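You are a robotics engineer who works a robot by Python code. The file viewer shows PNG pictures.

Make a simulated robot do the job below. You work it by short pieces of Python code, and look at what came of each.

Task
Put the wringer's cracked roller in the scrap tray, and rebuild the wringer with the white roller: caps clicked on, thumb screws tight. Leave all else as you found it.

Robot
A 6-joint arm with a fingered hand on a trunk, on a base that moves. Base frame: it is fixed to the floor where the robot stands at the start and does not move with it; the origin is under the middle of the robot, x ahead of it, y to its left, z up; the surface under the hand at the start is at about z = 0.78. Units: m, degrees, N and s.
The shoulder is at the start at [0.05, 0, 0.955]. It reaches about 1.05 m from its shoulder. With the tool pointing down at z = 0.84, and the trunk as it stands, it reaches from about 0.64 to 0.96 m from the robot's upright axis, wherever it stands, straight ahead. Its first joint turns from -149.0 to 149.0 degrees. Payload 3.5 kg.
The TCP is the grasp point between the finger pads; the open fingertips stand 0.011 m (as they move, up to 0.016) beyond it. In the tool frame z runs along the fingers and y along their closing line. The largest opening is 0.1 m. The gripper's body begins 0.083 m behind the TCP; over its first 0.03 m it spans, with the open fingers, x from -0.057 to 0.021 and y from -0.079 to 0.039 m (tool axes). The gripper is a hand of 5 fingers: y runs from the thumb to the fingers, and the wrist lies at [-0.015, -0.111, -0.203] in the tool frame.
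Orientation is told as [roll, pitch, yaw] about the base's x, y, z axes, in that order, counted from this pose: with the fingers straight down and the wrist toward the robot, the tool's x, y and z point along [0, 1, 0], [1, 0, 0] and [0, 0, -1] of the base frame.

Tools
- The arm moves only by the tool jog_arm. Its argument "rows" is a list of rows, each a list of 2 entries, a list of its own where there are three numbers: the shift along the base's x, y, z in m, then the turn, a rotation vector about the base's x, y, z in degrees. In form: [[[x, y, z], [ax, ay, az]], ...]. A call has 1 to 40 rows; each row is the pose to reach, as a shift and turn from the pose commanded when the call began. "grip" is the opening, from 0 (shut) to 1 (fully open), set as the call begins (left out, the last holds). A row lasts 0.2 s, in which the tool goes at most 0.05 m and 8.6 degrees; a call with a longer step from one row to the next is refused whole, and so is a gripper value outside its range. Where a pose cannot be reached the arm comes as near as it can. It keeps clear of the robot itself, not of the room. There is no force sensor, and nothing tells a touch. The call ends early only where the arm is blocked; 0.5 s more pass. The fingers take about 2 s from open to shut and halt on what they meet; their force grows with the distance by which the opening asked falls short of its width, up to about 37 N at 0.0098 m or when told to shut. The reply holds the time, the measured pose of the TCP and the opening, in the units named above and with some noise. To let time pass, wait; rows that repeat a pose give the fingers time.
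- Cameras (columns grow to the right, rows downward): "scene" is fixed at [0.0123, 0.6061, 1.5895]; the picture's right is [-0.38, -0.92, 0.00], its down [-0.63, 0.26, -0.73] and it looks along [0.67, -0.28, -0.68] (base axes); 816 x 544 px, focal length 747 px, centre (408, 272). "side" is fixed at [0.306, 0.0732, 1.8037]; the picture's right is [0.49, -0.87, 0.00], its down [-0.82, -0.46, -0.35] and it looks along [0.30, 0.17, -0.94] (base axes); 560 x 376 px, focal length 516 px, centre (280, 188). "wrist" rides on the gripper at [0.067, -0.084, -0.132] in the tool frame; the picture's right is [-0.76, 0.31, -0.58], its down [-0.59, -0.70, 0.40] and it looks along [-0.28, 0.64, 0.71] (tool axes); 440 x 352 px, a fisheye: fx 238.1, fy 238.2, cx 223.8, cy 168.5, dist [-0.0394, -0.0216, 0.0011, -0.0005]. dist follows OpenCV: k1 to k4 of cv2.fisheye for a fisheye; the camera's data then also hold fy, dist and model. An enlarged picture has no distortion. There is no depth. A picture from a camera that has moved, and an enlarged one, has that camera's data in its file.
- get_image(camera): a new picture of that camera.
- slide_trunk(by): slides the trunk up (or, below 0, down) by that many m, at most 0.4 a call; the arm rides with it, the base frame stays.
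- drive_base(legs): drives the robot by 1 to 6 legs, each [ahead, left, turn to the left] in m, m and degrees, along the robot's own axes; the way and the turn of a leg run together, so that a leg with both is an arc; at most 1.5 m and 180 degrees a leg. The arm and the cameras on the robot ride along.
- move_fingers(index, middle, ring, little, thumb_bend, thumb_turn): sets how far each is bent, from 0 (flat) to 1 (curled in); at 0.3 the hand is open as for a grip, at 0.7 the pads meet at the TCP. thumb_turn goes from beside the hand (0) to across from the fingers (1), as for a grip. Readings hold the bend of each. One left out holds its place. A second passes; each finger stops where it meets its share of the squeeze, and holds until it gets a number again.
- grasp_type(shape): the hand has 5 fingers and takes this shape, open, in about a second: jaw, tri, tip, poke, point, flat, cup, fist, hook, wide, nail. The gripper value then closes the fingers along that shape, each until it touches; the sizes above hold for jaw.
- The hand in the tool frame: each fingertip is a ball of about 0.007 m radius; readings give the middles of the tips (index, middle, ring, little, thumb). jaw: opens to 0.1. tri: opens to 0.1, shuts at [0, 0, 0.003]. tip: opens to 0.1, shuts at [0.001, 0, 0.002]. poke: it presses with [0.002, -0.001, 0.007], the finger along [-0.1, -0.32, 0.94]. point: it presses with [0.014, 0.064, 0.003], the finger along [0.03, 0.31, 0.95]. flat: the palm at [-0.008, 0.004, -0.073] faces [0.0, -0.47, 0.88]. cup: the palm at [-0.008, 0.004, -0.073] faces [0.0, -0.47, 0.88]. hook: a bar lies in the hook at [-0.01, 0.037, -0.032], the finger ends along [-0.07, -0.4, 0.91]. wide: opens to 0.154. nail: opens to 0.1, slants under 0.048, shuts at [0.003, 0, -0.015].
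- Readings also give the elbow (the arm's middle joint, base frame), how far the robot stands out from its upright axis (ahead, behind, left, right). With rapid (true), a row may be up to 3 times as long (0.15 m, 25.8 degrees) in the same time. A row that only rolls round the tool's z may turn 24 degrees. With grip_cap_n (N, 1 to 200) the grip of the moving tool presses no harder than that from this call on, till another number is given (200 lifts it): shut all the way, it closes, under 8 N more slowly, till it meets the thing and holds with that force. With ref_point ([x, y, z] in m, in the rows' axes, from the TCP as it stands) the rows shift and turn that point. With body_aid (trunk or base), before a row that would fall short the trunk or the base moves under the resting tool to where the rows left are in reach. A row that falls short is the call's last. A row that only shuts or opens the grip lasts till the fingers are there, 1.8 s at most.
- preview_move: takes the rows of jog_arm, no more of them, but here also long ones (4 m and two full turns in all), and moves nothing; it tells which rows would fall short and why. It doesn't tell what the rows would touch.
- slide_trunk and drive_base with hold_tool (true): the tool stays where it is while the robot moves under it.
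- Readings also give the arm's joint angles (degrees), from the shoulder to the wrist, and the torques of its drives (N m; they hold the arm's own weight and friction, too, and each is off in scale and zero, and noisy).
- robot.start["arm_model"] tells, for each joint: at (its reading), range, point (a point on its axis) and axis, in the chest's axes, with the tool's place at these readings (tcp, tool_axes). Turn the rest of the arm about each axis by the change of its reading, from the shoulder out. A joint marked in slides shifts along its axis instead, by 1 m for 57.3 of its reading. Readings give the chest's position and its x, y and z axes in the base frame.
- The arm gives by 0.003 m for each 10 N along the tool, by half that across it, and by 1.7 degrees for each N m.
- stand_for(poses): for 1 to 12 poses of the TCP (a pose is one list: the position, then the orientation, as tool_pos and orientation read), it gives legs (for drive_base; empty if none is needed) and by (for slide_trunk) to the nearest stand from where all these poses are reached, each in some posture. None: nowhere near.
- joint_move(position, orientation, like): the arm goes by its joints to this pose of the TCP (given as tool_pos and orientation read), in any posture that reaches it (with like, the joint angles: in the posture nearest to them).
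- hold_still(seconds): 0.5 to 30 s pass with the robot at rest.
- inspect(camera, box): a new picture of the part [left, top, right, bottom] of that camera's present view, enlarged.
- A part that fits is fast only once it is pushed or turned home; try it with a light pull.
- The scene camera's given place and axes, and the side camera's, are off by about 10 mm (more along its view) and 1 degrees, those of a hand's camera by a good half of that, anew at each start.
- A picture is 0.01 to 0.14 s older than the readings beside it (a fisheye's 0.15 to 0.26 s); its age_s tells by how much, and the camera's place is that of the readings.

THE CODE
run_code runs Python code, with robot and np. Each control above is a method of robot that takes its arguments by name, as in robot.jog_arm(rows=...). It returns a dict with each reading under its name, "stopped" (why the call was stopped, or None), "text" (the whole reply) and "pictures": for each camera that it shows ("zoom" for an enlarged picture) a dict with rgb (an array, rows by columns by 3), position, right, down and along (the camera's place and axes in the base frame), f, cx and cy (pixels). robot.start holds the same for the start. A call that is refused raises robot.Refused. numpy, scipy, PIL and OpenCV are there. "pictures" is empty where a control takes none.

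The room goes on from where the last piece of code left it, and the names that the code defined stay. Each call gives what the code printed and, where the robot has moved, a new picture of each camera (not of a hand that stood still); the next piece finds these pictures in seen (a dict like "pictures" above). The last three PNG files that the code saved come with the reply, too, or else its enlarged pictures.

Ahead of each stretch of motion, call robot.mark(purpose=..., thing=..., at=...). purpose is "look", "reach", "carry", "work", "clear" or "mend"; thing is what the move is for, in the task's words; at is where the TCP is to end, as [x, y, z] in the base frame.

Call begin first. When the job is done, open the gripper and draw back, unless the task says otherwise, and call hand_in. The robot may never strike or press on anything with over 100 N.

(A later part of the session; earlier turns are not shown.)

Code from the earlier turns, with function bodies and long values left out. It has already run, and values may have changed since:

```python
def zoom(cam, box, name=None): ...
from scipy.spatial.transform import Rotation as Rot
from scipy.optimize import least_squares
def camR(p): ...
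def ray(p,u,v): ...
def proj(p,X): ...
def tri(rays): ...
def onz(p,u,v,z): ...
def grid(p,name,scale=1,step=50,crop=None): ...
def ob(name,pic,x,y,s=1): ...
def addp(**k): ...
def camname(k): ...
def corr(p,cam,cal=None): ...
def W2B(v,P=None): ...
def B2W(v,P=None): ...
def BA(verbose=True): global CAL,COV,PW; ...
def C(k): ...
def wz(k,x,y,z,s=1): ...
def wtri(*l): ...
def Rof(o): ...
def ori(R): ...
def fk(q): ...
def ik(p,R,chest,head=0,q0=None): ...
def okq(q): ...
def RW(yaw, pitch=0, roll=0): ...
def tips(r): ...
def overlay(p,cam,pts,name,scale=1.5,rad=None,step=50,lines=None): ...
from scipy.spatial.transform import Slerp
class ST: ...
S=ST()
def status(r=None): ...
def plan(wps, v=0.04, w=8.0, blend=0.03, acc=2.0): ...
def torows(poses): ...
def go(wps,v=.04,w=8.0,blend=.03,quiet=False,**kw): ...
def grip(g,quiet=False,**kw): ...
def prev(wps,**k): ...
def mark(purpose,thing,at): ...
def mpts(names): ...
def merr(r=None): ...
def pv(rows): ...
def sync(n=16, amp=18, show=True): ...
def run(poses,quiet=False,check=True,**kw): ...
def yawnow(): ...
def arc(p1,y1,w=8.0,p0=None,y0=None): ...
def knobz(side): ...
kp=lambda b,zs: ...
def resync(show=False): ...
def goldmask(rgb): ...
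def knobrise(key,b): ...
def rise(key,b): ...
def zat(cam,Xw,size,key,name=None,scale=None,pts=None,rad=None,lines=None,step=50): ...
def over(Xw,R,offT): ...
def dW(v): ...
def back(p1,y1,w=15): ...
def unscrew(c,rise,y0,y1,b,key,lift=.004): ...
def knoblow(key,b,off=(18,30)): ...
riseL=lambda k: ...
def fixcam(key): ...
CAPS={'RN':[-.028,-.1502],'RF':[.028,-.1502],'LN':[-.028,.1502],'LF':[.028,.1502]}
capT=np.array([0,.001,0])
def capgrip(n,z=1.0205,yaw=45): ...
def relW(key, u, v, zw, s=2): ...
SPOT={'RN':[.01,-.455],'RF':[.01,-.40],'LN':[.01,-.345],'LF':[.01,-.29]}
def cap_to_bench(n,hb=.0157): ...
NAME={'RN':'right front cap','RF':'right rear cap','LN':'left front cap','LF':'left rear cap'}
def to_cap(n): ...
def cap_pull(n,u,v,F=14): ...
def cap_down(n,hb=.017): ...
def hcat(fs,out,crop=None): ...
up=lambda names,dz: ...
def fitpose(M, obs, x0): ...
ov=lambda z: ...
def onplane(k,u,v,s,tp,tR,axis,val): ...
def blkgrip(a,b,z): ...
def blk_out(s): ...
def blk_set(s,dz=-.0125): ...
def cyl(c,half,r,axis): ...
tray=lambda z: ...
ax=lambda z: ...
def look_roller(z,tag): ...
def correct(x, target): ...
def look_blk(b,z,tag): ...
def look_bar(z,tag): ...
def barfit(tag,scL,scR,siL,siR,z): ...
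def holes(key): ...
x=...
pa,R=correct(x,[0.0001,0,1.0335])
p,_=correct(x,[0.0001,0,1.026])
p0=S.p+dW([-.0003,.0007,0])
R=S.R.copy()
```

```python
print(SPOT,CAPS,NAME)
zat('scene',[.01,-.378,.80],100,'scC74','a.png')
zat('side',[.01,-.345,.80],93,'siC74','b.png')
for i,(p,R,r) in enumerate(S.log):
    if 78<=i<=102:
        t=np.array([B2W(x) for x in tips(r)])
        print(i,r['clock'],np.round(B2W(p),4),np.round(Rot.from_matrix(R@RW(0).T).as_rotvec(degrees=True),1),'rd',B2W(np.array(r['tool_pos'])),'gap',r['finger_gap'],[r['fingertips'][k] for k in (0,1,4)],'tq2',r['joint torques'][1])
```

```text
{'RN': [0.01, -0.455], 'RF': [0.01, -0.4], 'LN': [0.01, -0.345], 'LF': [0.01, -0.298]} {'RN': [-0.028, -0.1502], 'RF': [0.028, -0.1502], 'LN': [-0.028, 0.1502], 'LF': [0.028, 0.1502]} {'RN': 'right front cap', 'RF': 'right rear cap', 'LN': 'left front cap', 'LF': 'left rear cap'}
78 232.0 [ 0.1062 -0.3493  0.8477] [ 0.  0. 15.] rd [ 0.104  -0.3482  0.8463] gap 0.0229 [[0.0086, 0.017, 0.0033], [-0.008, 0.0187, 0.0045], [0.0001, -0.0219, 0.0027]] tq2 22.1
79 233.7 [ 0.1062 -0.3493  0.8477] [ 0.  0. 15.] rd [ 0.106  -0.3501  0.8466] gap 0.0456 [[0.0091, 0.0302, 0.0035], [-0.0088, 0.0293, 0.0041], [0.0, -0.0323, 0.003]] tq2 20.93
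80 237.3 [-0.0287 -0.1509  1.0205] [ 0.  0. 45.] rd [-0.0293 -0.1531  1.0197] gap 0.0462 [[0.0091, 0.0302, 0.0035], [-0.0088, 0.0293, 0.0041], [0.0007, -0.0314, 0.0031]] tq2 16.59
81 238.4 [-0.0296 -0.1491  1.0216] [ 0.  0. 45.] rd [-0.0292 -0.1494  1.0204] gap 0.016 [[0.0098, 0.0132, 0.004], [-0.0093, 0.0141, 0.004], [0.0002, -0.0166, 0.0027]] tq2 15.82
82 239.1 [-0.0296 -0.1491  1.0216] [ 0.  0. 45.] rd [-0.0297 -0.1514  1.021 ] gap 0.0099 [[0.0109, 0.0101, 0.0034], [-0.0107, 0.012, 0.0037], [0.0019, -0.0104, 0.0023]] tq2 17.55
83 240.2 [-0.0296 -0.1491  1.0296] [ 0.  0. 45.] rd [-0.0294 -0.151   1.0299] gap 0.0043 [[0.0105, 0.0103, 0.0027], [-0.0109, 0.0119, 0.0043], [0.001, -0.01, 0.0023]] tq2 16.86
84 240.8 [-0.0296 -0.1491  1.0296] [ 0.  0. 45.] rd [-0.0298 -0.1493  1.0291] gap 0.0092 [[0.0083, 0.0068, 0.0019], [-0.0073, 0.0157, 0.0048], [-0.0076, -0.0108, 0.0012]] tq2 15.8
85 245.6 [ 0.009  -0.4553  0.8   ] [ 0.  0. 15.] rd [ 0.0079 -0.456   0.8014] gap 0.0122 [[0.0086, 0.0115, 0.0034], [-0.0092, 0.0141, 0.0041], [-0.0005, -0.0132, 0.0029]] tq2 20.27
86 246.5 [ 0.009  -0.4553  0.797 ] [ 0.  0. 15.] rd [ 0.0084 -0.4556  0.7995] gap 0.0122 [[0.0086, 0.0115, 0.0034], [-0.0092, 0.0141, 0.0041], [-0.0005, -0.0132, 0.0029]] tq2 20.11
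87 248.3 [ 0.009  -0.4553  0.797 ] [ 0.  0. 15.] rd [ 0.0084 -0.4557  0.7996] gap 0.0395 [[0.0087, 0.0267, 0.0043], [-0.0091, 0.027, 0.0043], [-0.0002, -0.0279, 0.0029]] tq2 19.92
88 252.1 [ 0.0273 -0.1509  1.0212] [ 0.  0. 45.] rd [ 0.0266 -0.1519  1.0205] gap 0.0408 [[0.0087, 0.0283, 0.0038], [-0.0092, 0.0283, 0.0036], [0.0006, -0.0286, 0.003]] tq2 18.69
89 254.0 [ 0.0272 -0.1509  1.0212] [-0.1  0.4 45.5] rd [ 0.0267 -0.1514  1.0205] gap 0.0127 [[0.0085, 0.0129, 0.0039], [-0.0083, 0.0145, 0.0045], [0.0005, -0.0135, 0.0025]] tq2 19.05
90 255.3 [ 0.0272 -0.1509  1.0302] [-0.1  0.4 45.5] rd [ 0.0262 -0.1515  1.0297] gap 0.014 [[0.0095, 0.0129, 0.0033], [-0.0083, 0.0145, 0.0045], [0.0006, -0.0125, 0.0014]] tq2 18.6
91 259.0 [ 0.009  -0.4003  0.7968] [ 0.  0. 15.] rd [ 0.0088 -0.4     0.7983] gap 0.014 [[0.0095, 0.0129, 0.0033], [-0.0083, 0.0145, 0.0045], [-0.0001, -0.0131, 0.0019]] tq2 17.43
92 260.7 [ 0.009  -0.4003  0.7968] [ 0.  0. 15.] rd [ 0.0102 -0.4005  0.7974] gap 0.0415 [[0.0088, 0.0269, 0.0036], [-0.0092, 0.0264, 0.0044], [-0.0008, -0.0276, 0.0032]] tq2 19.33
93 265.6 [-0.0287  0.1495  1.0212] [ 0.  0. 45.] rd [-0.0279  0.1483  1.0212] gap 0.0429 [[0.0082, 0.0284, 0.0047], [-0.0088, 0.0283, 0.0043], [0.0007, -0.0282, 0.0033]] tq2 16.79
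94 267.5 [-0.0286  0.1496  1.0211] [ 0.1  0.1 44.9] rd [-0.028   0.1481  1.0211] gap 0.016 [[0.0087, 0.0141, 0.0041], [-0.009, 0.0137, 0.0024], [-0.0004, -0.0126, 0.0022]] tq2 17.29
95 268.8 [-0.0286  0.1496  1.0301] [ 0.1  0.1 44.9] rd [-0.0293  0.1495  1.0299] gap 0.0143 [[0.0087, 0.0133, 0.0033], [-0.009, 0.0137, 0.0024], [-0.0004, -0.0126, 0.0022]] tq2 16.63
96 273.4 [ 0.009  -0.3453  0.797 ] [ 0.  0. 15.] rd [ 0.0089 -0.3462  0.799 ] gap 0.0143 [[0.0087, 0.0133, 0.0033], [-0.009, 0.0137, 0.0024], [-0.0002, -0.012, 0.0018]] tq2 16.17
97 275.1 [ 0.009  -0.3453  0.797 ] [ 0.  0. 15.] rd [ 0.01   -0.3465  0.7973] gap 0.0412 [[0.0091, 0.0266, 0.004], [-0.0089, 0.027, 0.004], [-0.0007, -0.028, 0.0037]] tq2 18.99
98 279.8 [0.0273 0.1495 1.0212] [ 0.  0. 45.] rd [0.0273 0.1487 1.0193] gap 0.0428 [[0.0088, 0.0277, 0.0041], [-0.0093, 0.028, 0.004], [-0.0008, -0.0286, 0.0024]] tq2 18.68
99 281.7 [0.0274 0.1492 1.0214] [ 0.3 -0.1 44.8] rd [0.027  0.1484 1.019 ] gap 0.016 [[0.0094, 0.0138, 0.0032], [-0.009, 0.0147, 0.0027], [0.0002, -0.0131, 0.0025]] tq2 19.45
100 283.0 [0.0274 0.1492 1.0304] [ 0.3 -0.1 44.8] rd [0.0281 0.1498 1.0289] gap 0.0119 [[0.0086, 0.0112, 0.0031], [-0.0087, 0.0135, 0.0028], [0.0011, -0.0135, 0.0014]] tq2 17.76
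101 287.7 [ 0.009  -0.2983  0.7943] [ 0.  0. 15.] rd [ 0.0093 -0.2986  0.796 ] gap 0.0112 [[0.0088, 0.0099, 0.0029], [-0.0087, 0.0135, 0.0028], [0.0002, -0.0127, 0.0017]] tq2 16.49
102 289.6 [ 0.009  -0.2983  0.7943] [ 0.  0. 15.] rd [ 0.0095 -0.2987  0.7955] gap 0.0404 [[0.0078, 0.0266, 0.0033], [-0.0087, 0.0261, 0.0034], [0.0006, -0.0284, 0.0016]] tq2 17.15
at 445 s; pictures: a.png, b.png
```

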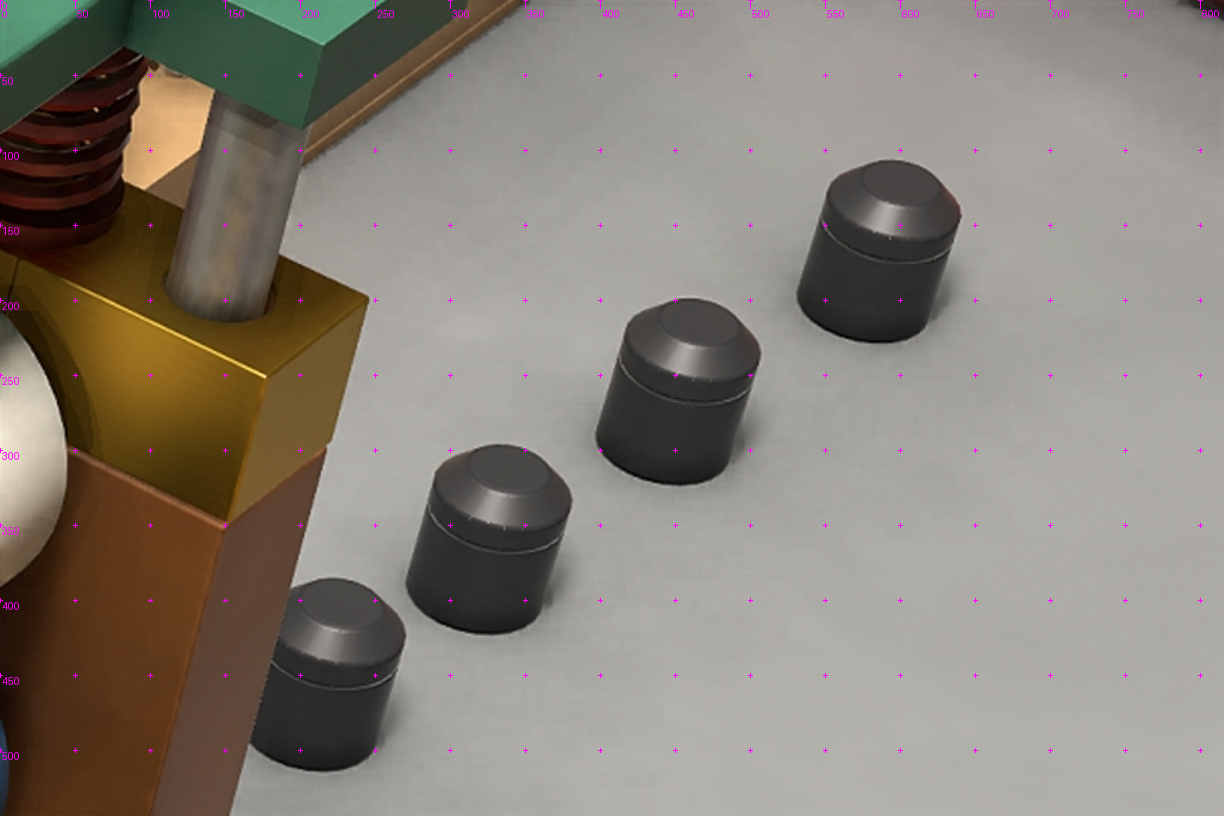

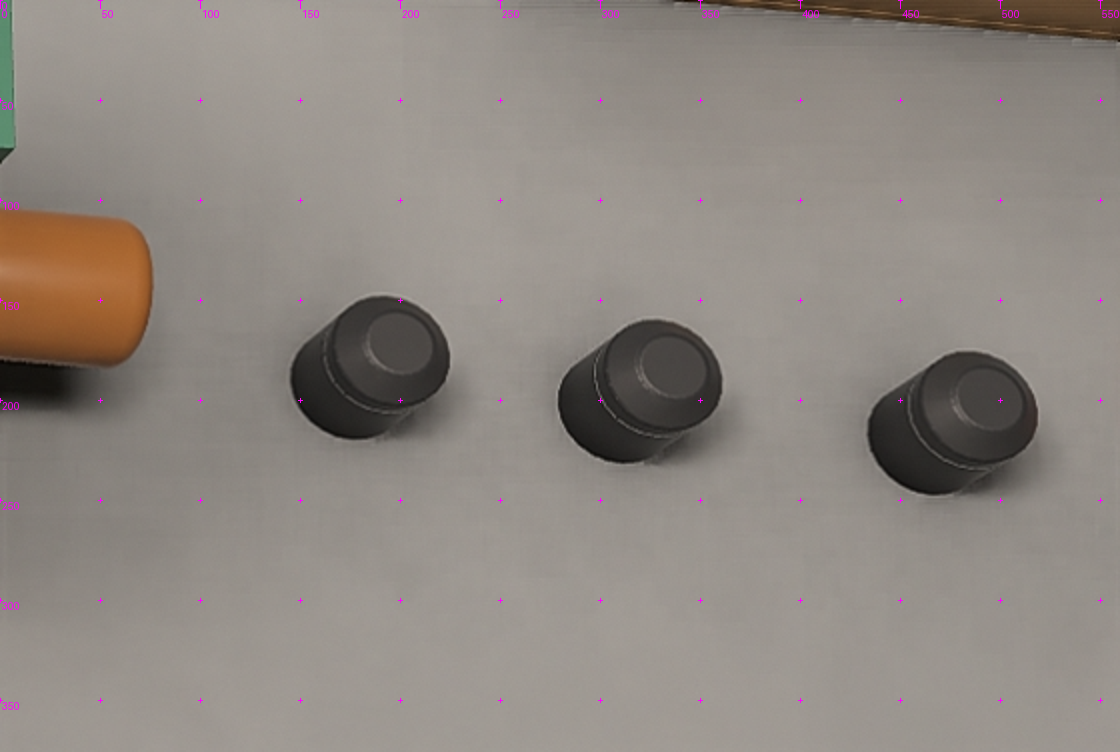

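```python
CB={}
for n,sc,si in (('LF',(341,603),(400,342)),('LN',(508,469),(672,366)),('RF',(698,322),(990,397))):
    CB[n]=wtri(('scC74',*sc,1.5),('siC74',*si,2))[0]
CB['RN']=wz('scC74',900,183,np.mean([c[2] for c in CB.values()]),1.5); print(CB)
mark('clear','top bar',S.p+[0,0,.05])
run([(S.p+[0,0,.001],S.R)],quiet=True,grip=.47); resync(True)
Rc=RW(15); p0=S.p.copy()
tg=over([CB['LF'][0],CB['LF'][1],.7975],Rc,capT); print(B2W(tg))
mark('reach','left rear cap',tg)
go([(p0+[0,0,.045],RW(0),.035),(W2B([0.003,-.10,1.06]),RW(5)),(W2B([.008,-.27,1.05]),Rc),(tg+[0,0,.10],Rc),(tg+[0,0,.02],Rc,.02)],v=.045,blend=.04,grip=.42)
print(np.round([B2W(t) for t in tips(S.r)],4))
zat('scene',CB['LF']+[0,0,.008],100,'scC75','a.png',pts=list(tips(S.r)))
zat('side',CB['LF']+[0,0,.008],93,'siC75','b.png',pts=list(tips(S.r)))
zat('wrist',CB['LF']+[0,0,.005],100,'wC75','c.png',pts=list(tips(S.r)))
```

```text
{'LF': array([ 0.0112, -0.3008,  0.8047]), 'LN': array([ 0.0115, -0.3465,  0.8047]), 'RF': array([ 0.0113, -0.3999,  0.8043]), 'RN': array([ 0.0083, -0.4541,  0.8046])}
resync [ 0.   0.1 -0.5] [ 0.2  0.4 -0.1]
[ 0.0103 -0.3011  0.7975]
t=449.9 stop=None W=[ 0.0107 -0.3014  0.819 ] ori=[ 0.   0.  14.9] err(mm,W)=[ 0.4 -0.4  1.5] rot err=[ 0.   0.  -0.1] gap=0.0413 tq=[-0.22, 18.38, 0.21, -6.47, 0.33, 0.51, 0.01] q=[1.9, 77.3, 0.0, 6.7, 29.9, -51.3, -53.8] chestz=1.1532
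[[ 0.0355 -0.2858  0.8147]
 [ 0.0399 -0.3028  0.8153]
 [ 0.0004 -0.3287  0.86  ]
 [ 0.0036 -0.3375  0.868 ]
 [-0.0171 -0.3079  0.8157]]
at 450 s; pictures: scene, wrist, side, a.png, b.png, c.png
```

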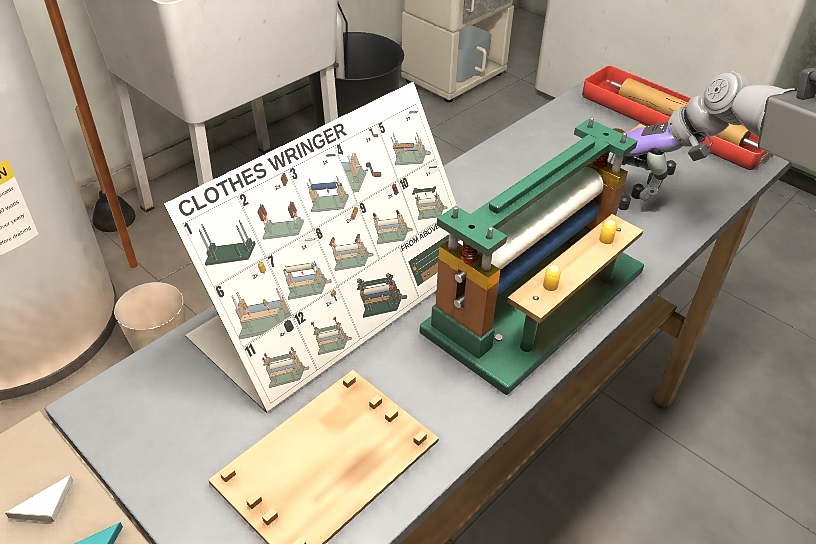

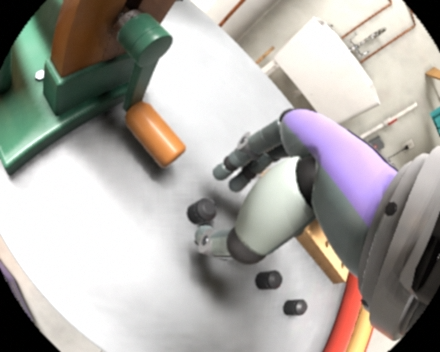

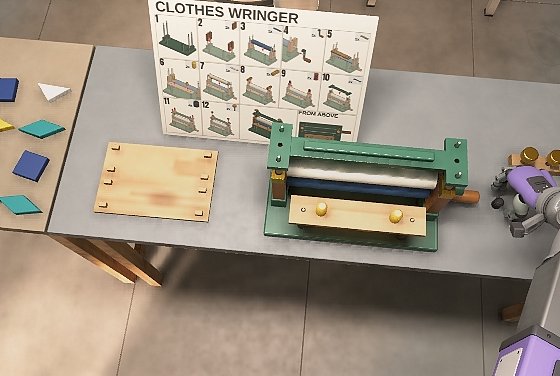

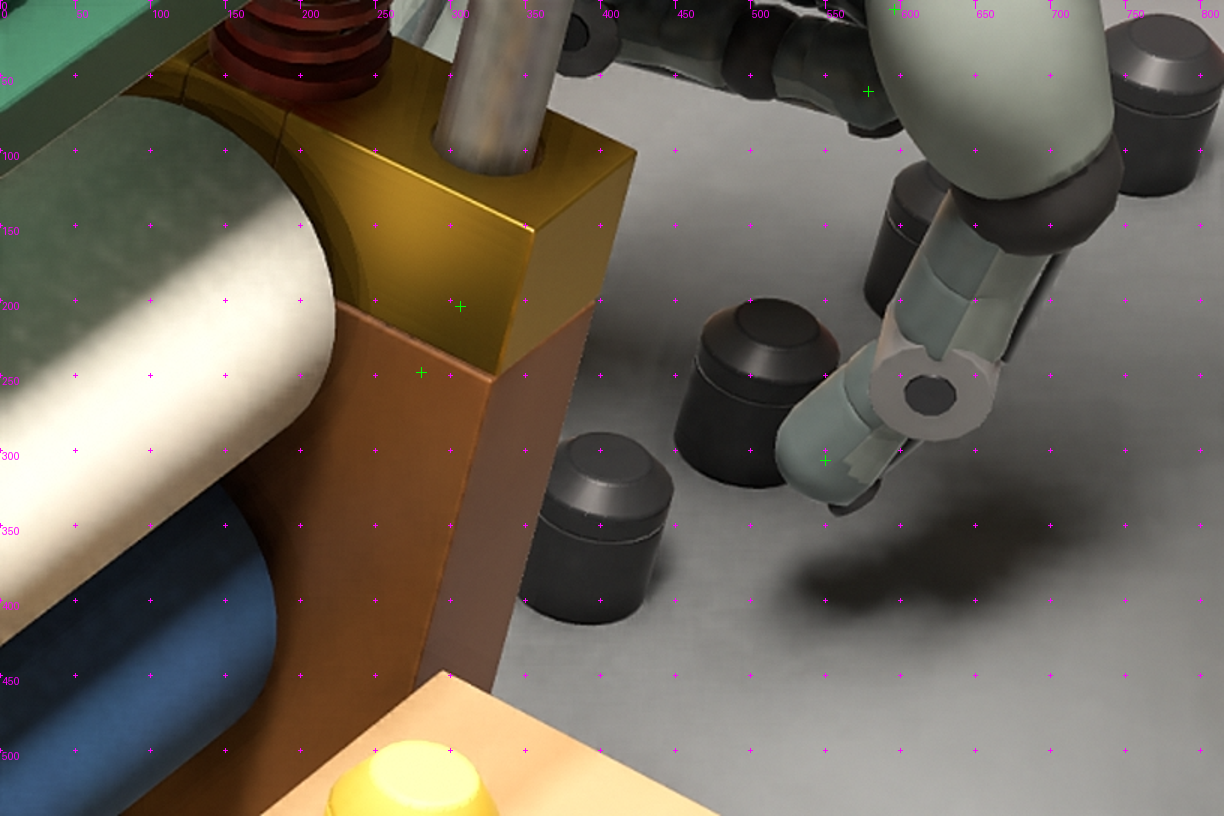

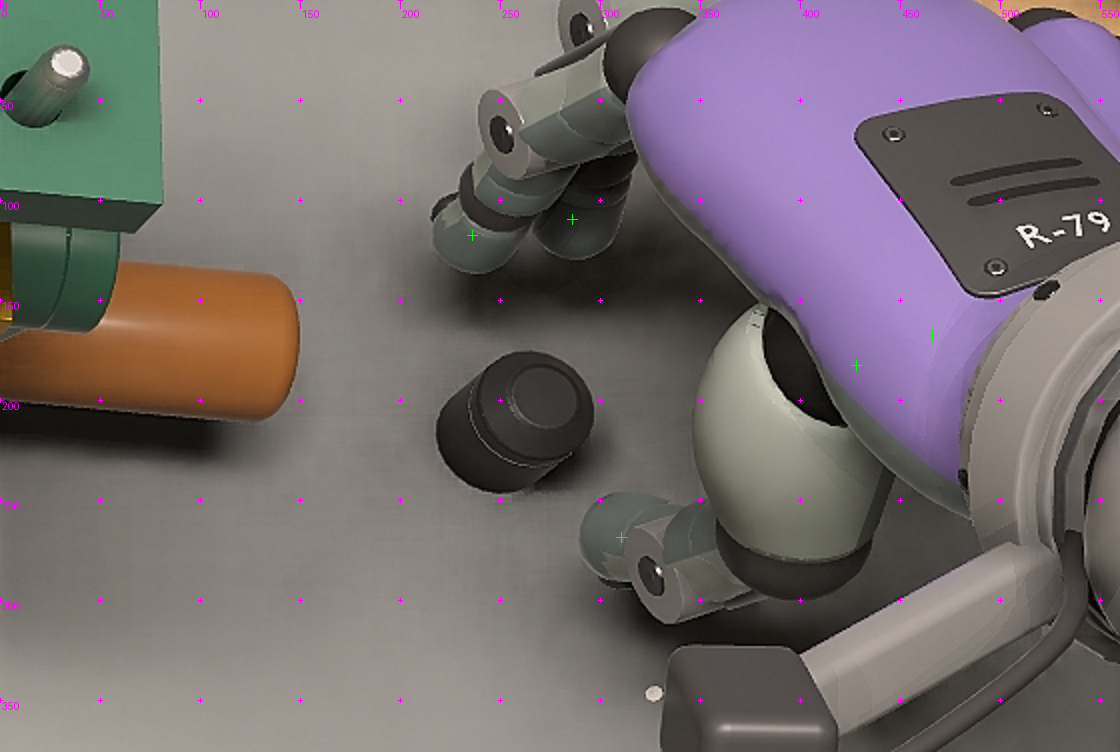

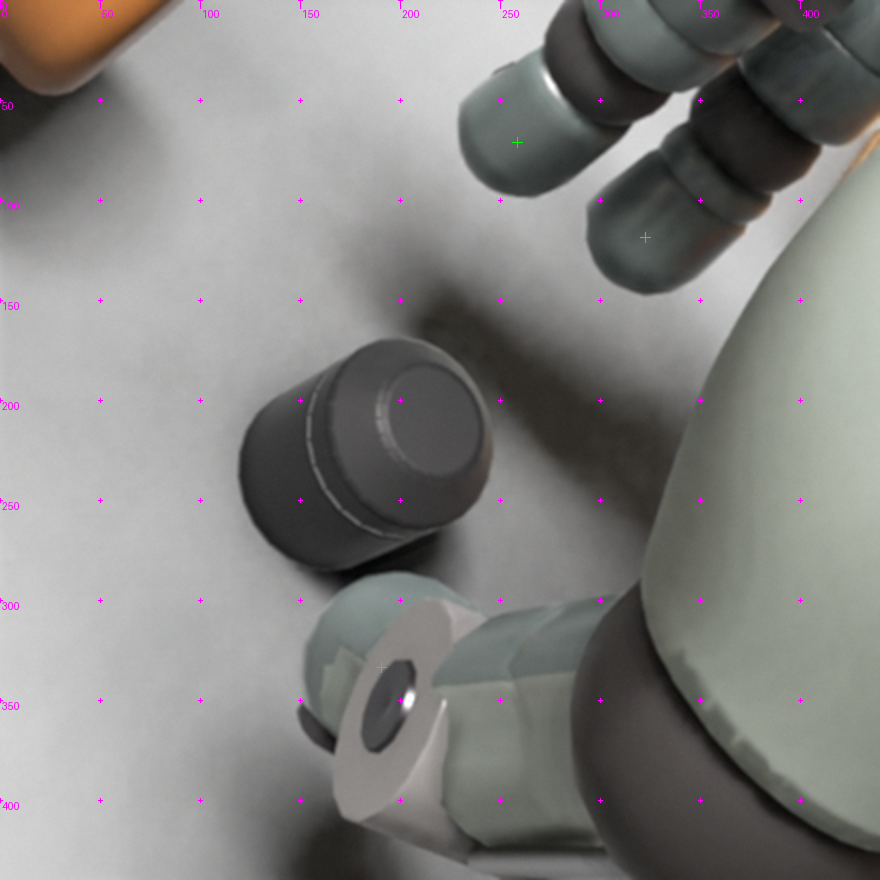

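```python
p=S.p+dW([0.0,0.0,-.0215])
go([(p,Rc,.012)],quiet=True)
run([(p,Rc)]*4,grip=0,grip_cap_n=12)
print([S.r['fingertips'][k] for k in (0,1,4)])
zat('wrist',CB['LF']+[0,0,-.005],80,'wC76','c.png',pts=list(tips(S.r)))
zat('side',CB['LF'],93,'siC76','b.png',pts=list(tips(S.r)))
```

```text
t=453.3 stop=None W=[ 0.0097 -0.3016  0.7973] ori=[-0.1  0.  14.9] err(mm,W)=[-0.6 -0.5  1.3] rot err=[-0.1 -0.1 -0.1] gap=0.0129 tq=[-0.17, 17.95, -0.03, -6.54, 0.51, 0.51, 0.04] q=[2.0, 75.3, 0.0, 6.9, 30.8, -49.5, -55.2] chestz=1.1532
[[0.0095, 0.0121, 0.0027], [-0.0086, 0.0131, 0.0038], [0.0009, -0.0138, 0.0023]]
at 453 s; pictures: scene, wrist, side, c.png, b.png
```

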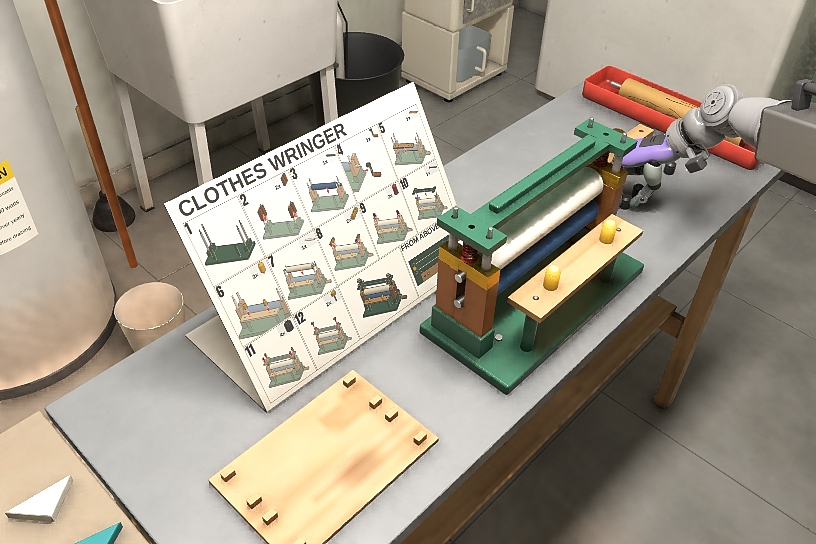

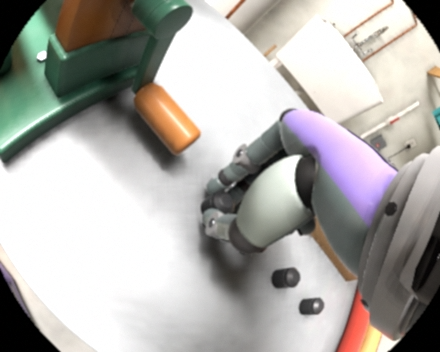

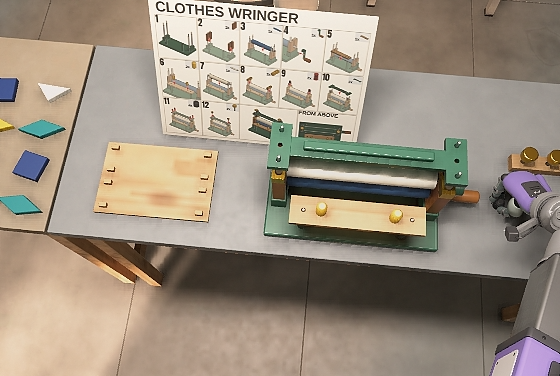

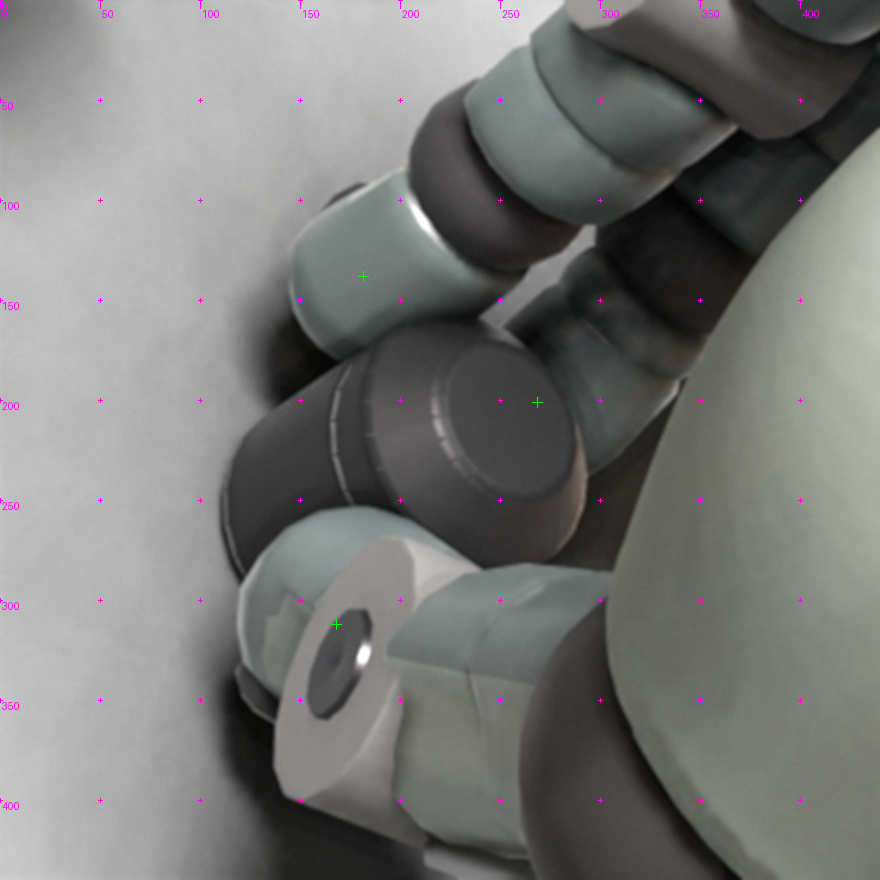

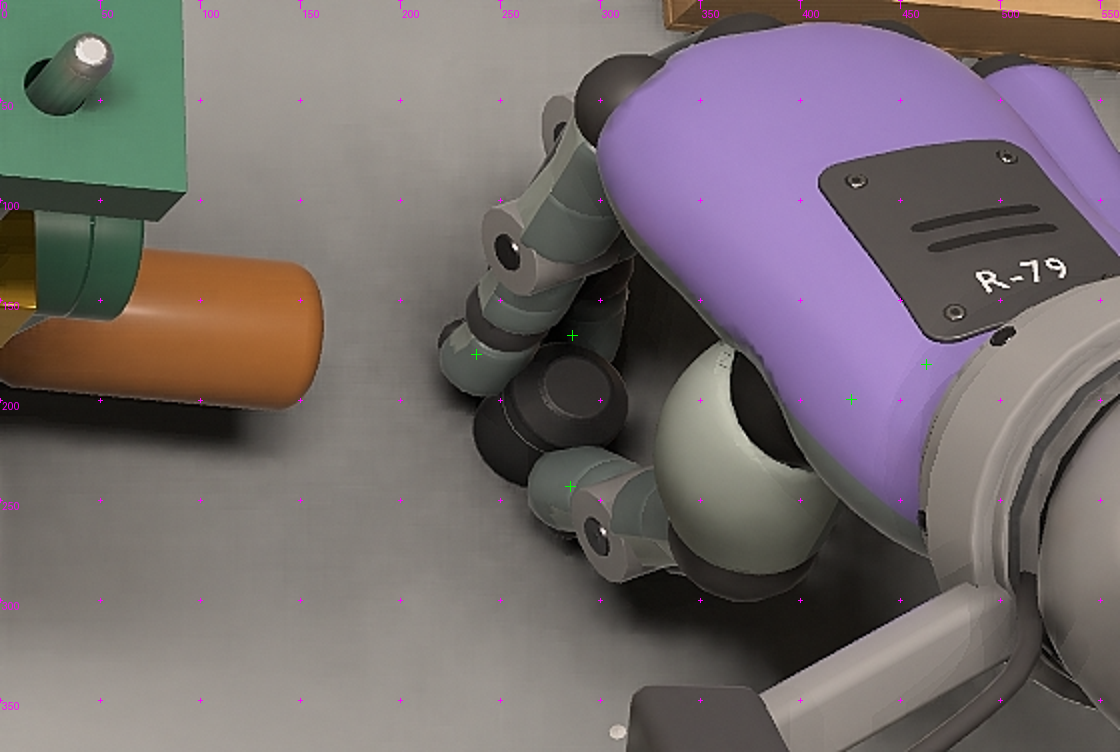

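```python
def carry_cap(n,tag,bias=(0,0)):
    p0=S.p.copy(); w0=B2W(p0); R45=RW(45)
    tg=capgrip(n,1.040)+dW([bias[0],bias[1],0])
    mark('carry',NAME[n],capgrip(n,1.0215))
    wp=[(p0+[0,0,.03],S.R,.025),(W2B([w0[0],min(w0[1]+.03,-.27),1.03]),RW(22))]
    if n[0]=='L': wp+=[(W2B([.012,-.21,1.075]),RW(27)),(tg+dW([0,-.04,.03]),R45)]
    else: wp+=[(W2B([CAPS[n][0],-.21,1.075]),RW(38))]
    wp+=[(tg+[0,0,.02],R45,.035),(tg,R45,.012)]
    go(wp,v=.045,blend=.04)
    look_cap(n,tag)
def look_cap(n,tag,z=1.03,zs=(1.0186,1.028,1.046)):
    X=[*CAPS[n],z]; P=[W2B([*CAPS[n],q]) for q in zs]
    zat('scene',X,80,'sc'+tag,'a.png',pts=P); zat('side',X,60,'si'+tag,'b.png',pts=P); zat('wrist',X,90,'w'+tag,'c.png',pts=P)
carry_cap('LF','77')
```

```text
t=457.6 stop=None W=[0.0288 0.1485 1.0405] ori=[-0.1  0.  44.9] err(mm,W)=[ 1.5 -1.   0.5] rot err=[-0.  -0.1 -0.1] gap=0.0128 tq=[0.28, 17.91, 0.39, 3.79, 0.5, 0.87, 0.04] q=[-38.4, 98.6, 0.0, 7.2, 19.0, -66.4, -32.6] chestz=1.1535
at 458 s; pictures: scene, wrist, side, a.png, b.png, c.png
```

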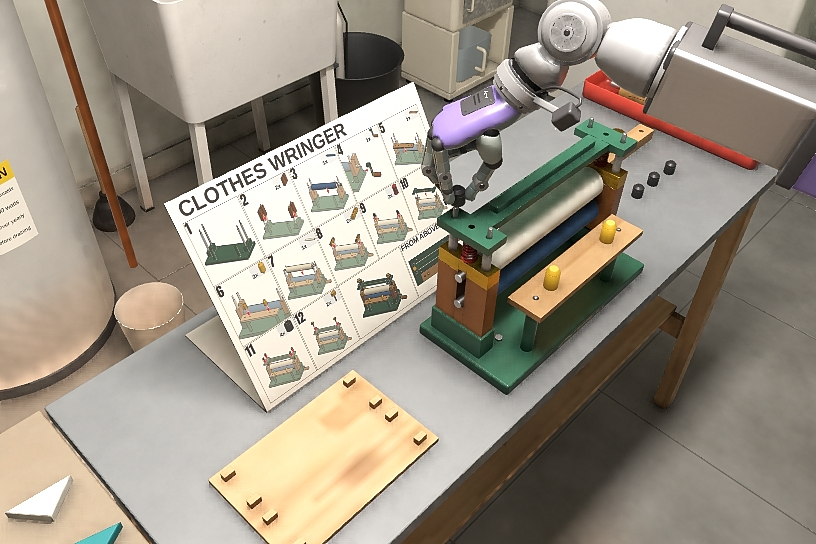

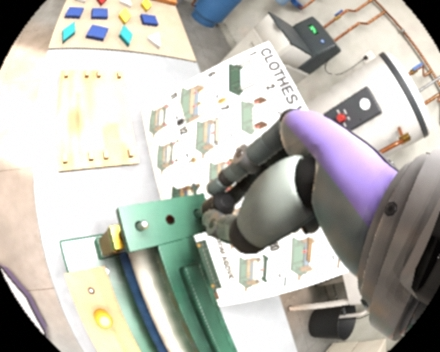

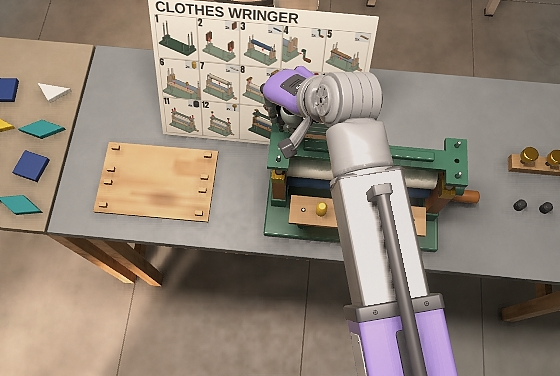

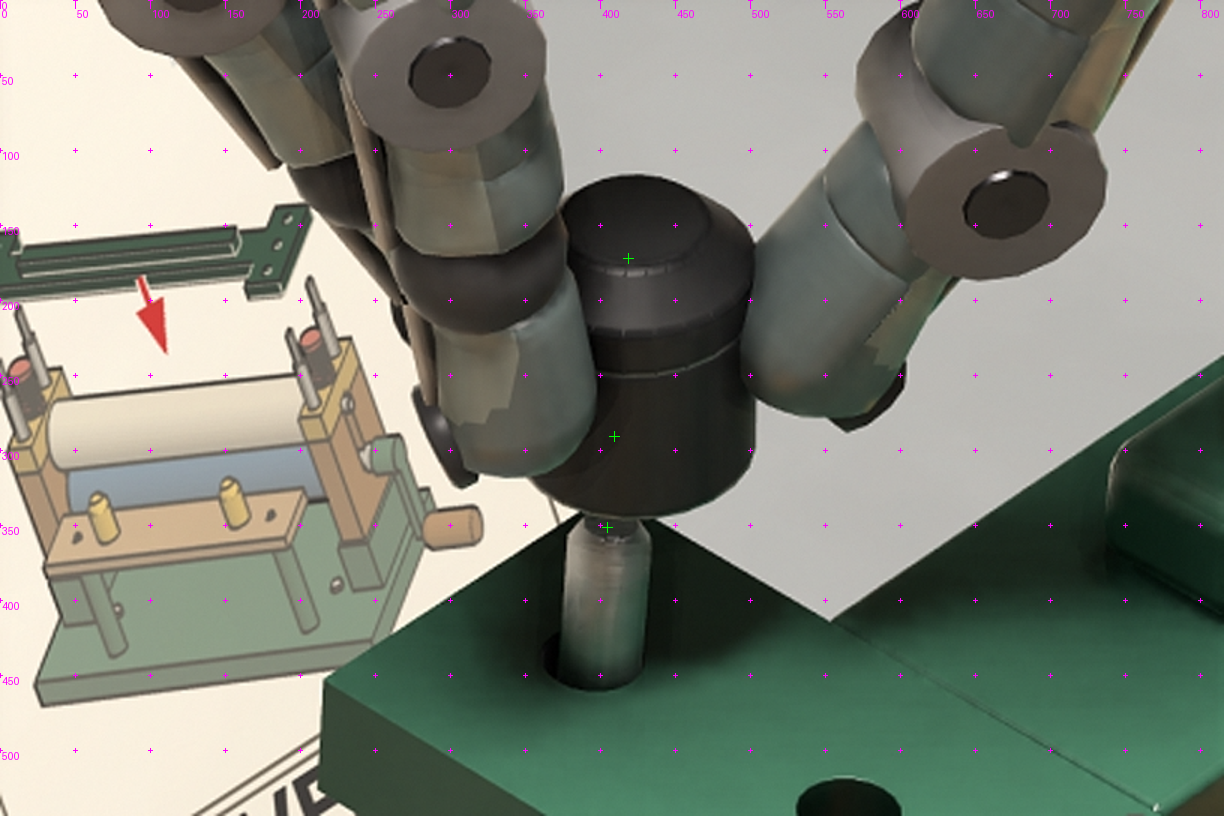

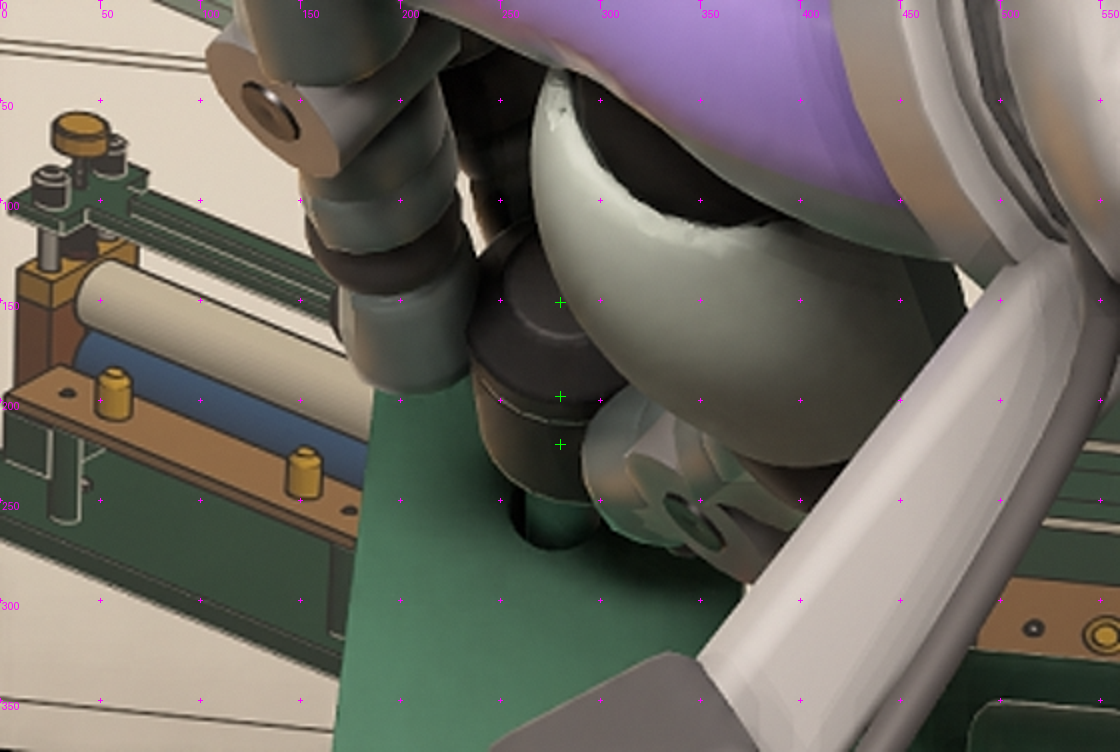

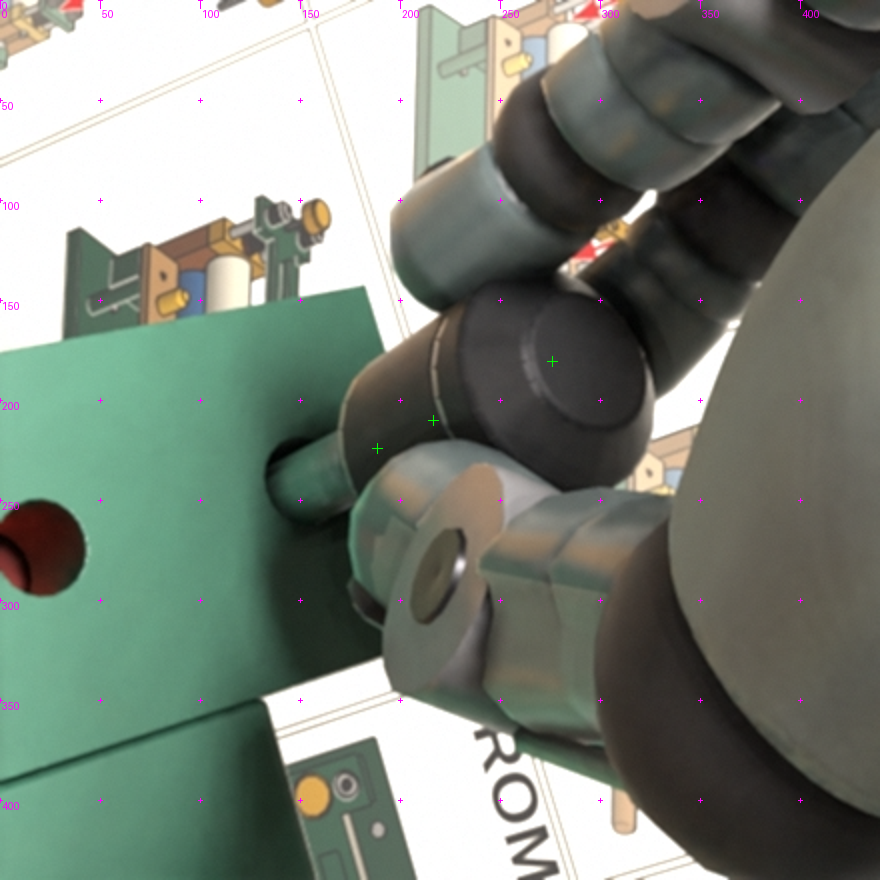

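```python
TH=np.linspace(0,2*np.pi,361)
def circW(c,n,d,r):
    n=n/np.linalg.norm(n); u=np.cross([0,1,0],n); u/=np.linalg.norm(u); v=np.cross(n,u)
    return c-d*n+r*(np.outer(np.cos(TH),u)+np.outer(np.sin(TH),v))
def cres(c,n,obs,dims):
    out=[]
    for kind,key,pts in obs:
        s=1.5 if key.startswith('sc') else 2; wt=.5 if key.startswith('w') else 1
        if kind=='top': out+=list(2*wt*(proj(C(key),W2B(c))[0]*s-np.array(pts)))
        else:
            d,r=dims[kind]; P=proj(C(key),W2B(circW(c,n,d,r)))*s
            for q in pts:
                dd=np.linalg.norm(P-np.array(q),axis=1); j=dd.argmin(); j=min(j,359); t=P[j+1]-P[j]; t/=np.linalg.norm(t); e=np.array(q)-P[j]
                out.append(wt*(t[0]*e[1]-t[1]*e[0]))
    return np.array(out)
o1=[('top','scC74',(508,469)),('top','siC74',(672,366)),('ring','scC74',[(430,508),(450,535),(500,551),(540,548),(560,538)]),('bot','scC74',[(406,580),(425,615),(485,633),(525,626),(541,610)]),
('ring','siC74',[(595,378),(605,410),(635,431),(668,436)]),('bot','siC74',[(558,400),(572,440),(620,463),(655,454)])]
s=least_squares(lambda x:cres(x[:3],np.array([0,0,1.]),o1,dict(ring=(x[3],x[5]),bot=(x[4],x[5]))),[*CB['LN'],.009,.0234,.01],x_scale=.001); print(s.x,np.std(s.fun))
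CD=dict(ring=(s.x[3],s.x[5]),bot=(s.x[4],s.x[5]))
def capfit(obs,c0):
    s=least_squares(lambda x:cres(x[:3],np.array([x[3],x[4],1.]),obs,CD),[*c0,0,0],x_scale=[.001]*3+[.02]*2)
    c=s.x[:3]; n=np.array([s.x[3],s.x[4],1.]); n/=np.linalg.norm(n); bot=c-CD['bot'][0]*n
    rv=np.degrees(np.cross([0,0,1],n)); print('top',c,'bottom',bot,'tilt',np.round(rv,1),'rms',round(np.std(s.fun),1)); return np.r_[bot,rv]
o=[('top','sc77',(637,221)),('ring','sc77',[(600,375),(640,377),(690,368),(738,343)]),('bot','sc77',[(533,478),(570,505),(620,516),(660,515),(710,501),(745,476)]),
('ring','si77',[(475,375),(490,400),(520,417),(560,424),(590,420)]),('bot','si77',[(490,462),(520,488),(560,500),(590,499)])]
x=capfit(o,[.028,.15,1.048])
ow=[('top','w77',(591,358)),('ring','w77',[(445,320),(435,370),(440,415),(452,438)]),('bot','w77',[(350,385),(339,425),(345,470),(357,495)])]
x2=capfit(o+ow,[.028,.15,1.048])
```

```text
[ 0.0114 -0.3465  0.8048  0.0077  0.0226  0.01  ] 0.9474532803595556
top [0.0279 0.1497 1.0495] bottom [0.0278 0.148  1.027 ] tilt [-4.4  0.2  0. ] rms 2.5
top [0.0282 0.1495 1.0493] bottom [0.0279 0.1479 1.0268] tilt [-4.   0.7  0. ] rms 3.3
at 458 s; pictures: none, as the robot has not moved
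```

```python
PIN={'LF':[.0283,.1500],'LN':[-.028,.1501],'RF':[.0281,-.1499],'RN':[-.0278,-.1499]}
def cap_on(n,x,zend=1.013):
    pa,R=correct(x,[*PIN[n],1.0225]); pb,_=correct(x,[*PIN[n],zend])
    go([(pa,R,.003),(pb,R,.004)],w=1.8,blend=.001)
cap_on('LF',(x+x2)/2)
look_cap('LF','78',zs=(1.013,1.0356))
```

```text
t=459.6 stop=None W=[0.0277 0.1499 1.0266] ori=[ 2.4 -3.2 44.8] err(mm,W)=[ 0.1 -0.7  0.4] rot err=[-0.2 -0.2 -0.1] gap=0.0128 tq=[-0.24, 19.17, 0.08, 2.32, 0.48, 0.77, 0.05] q=[-37.2, 96.7, 0.0, 6.8, 23.8, -63.7, -34.5] chestz=1.1535
at 460 s; pictures: scene, wrist, side, a.png, b.png, c.png
```

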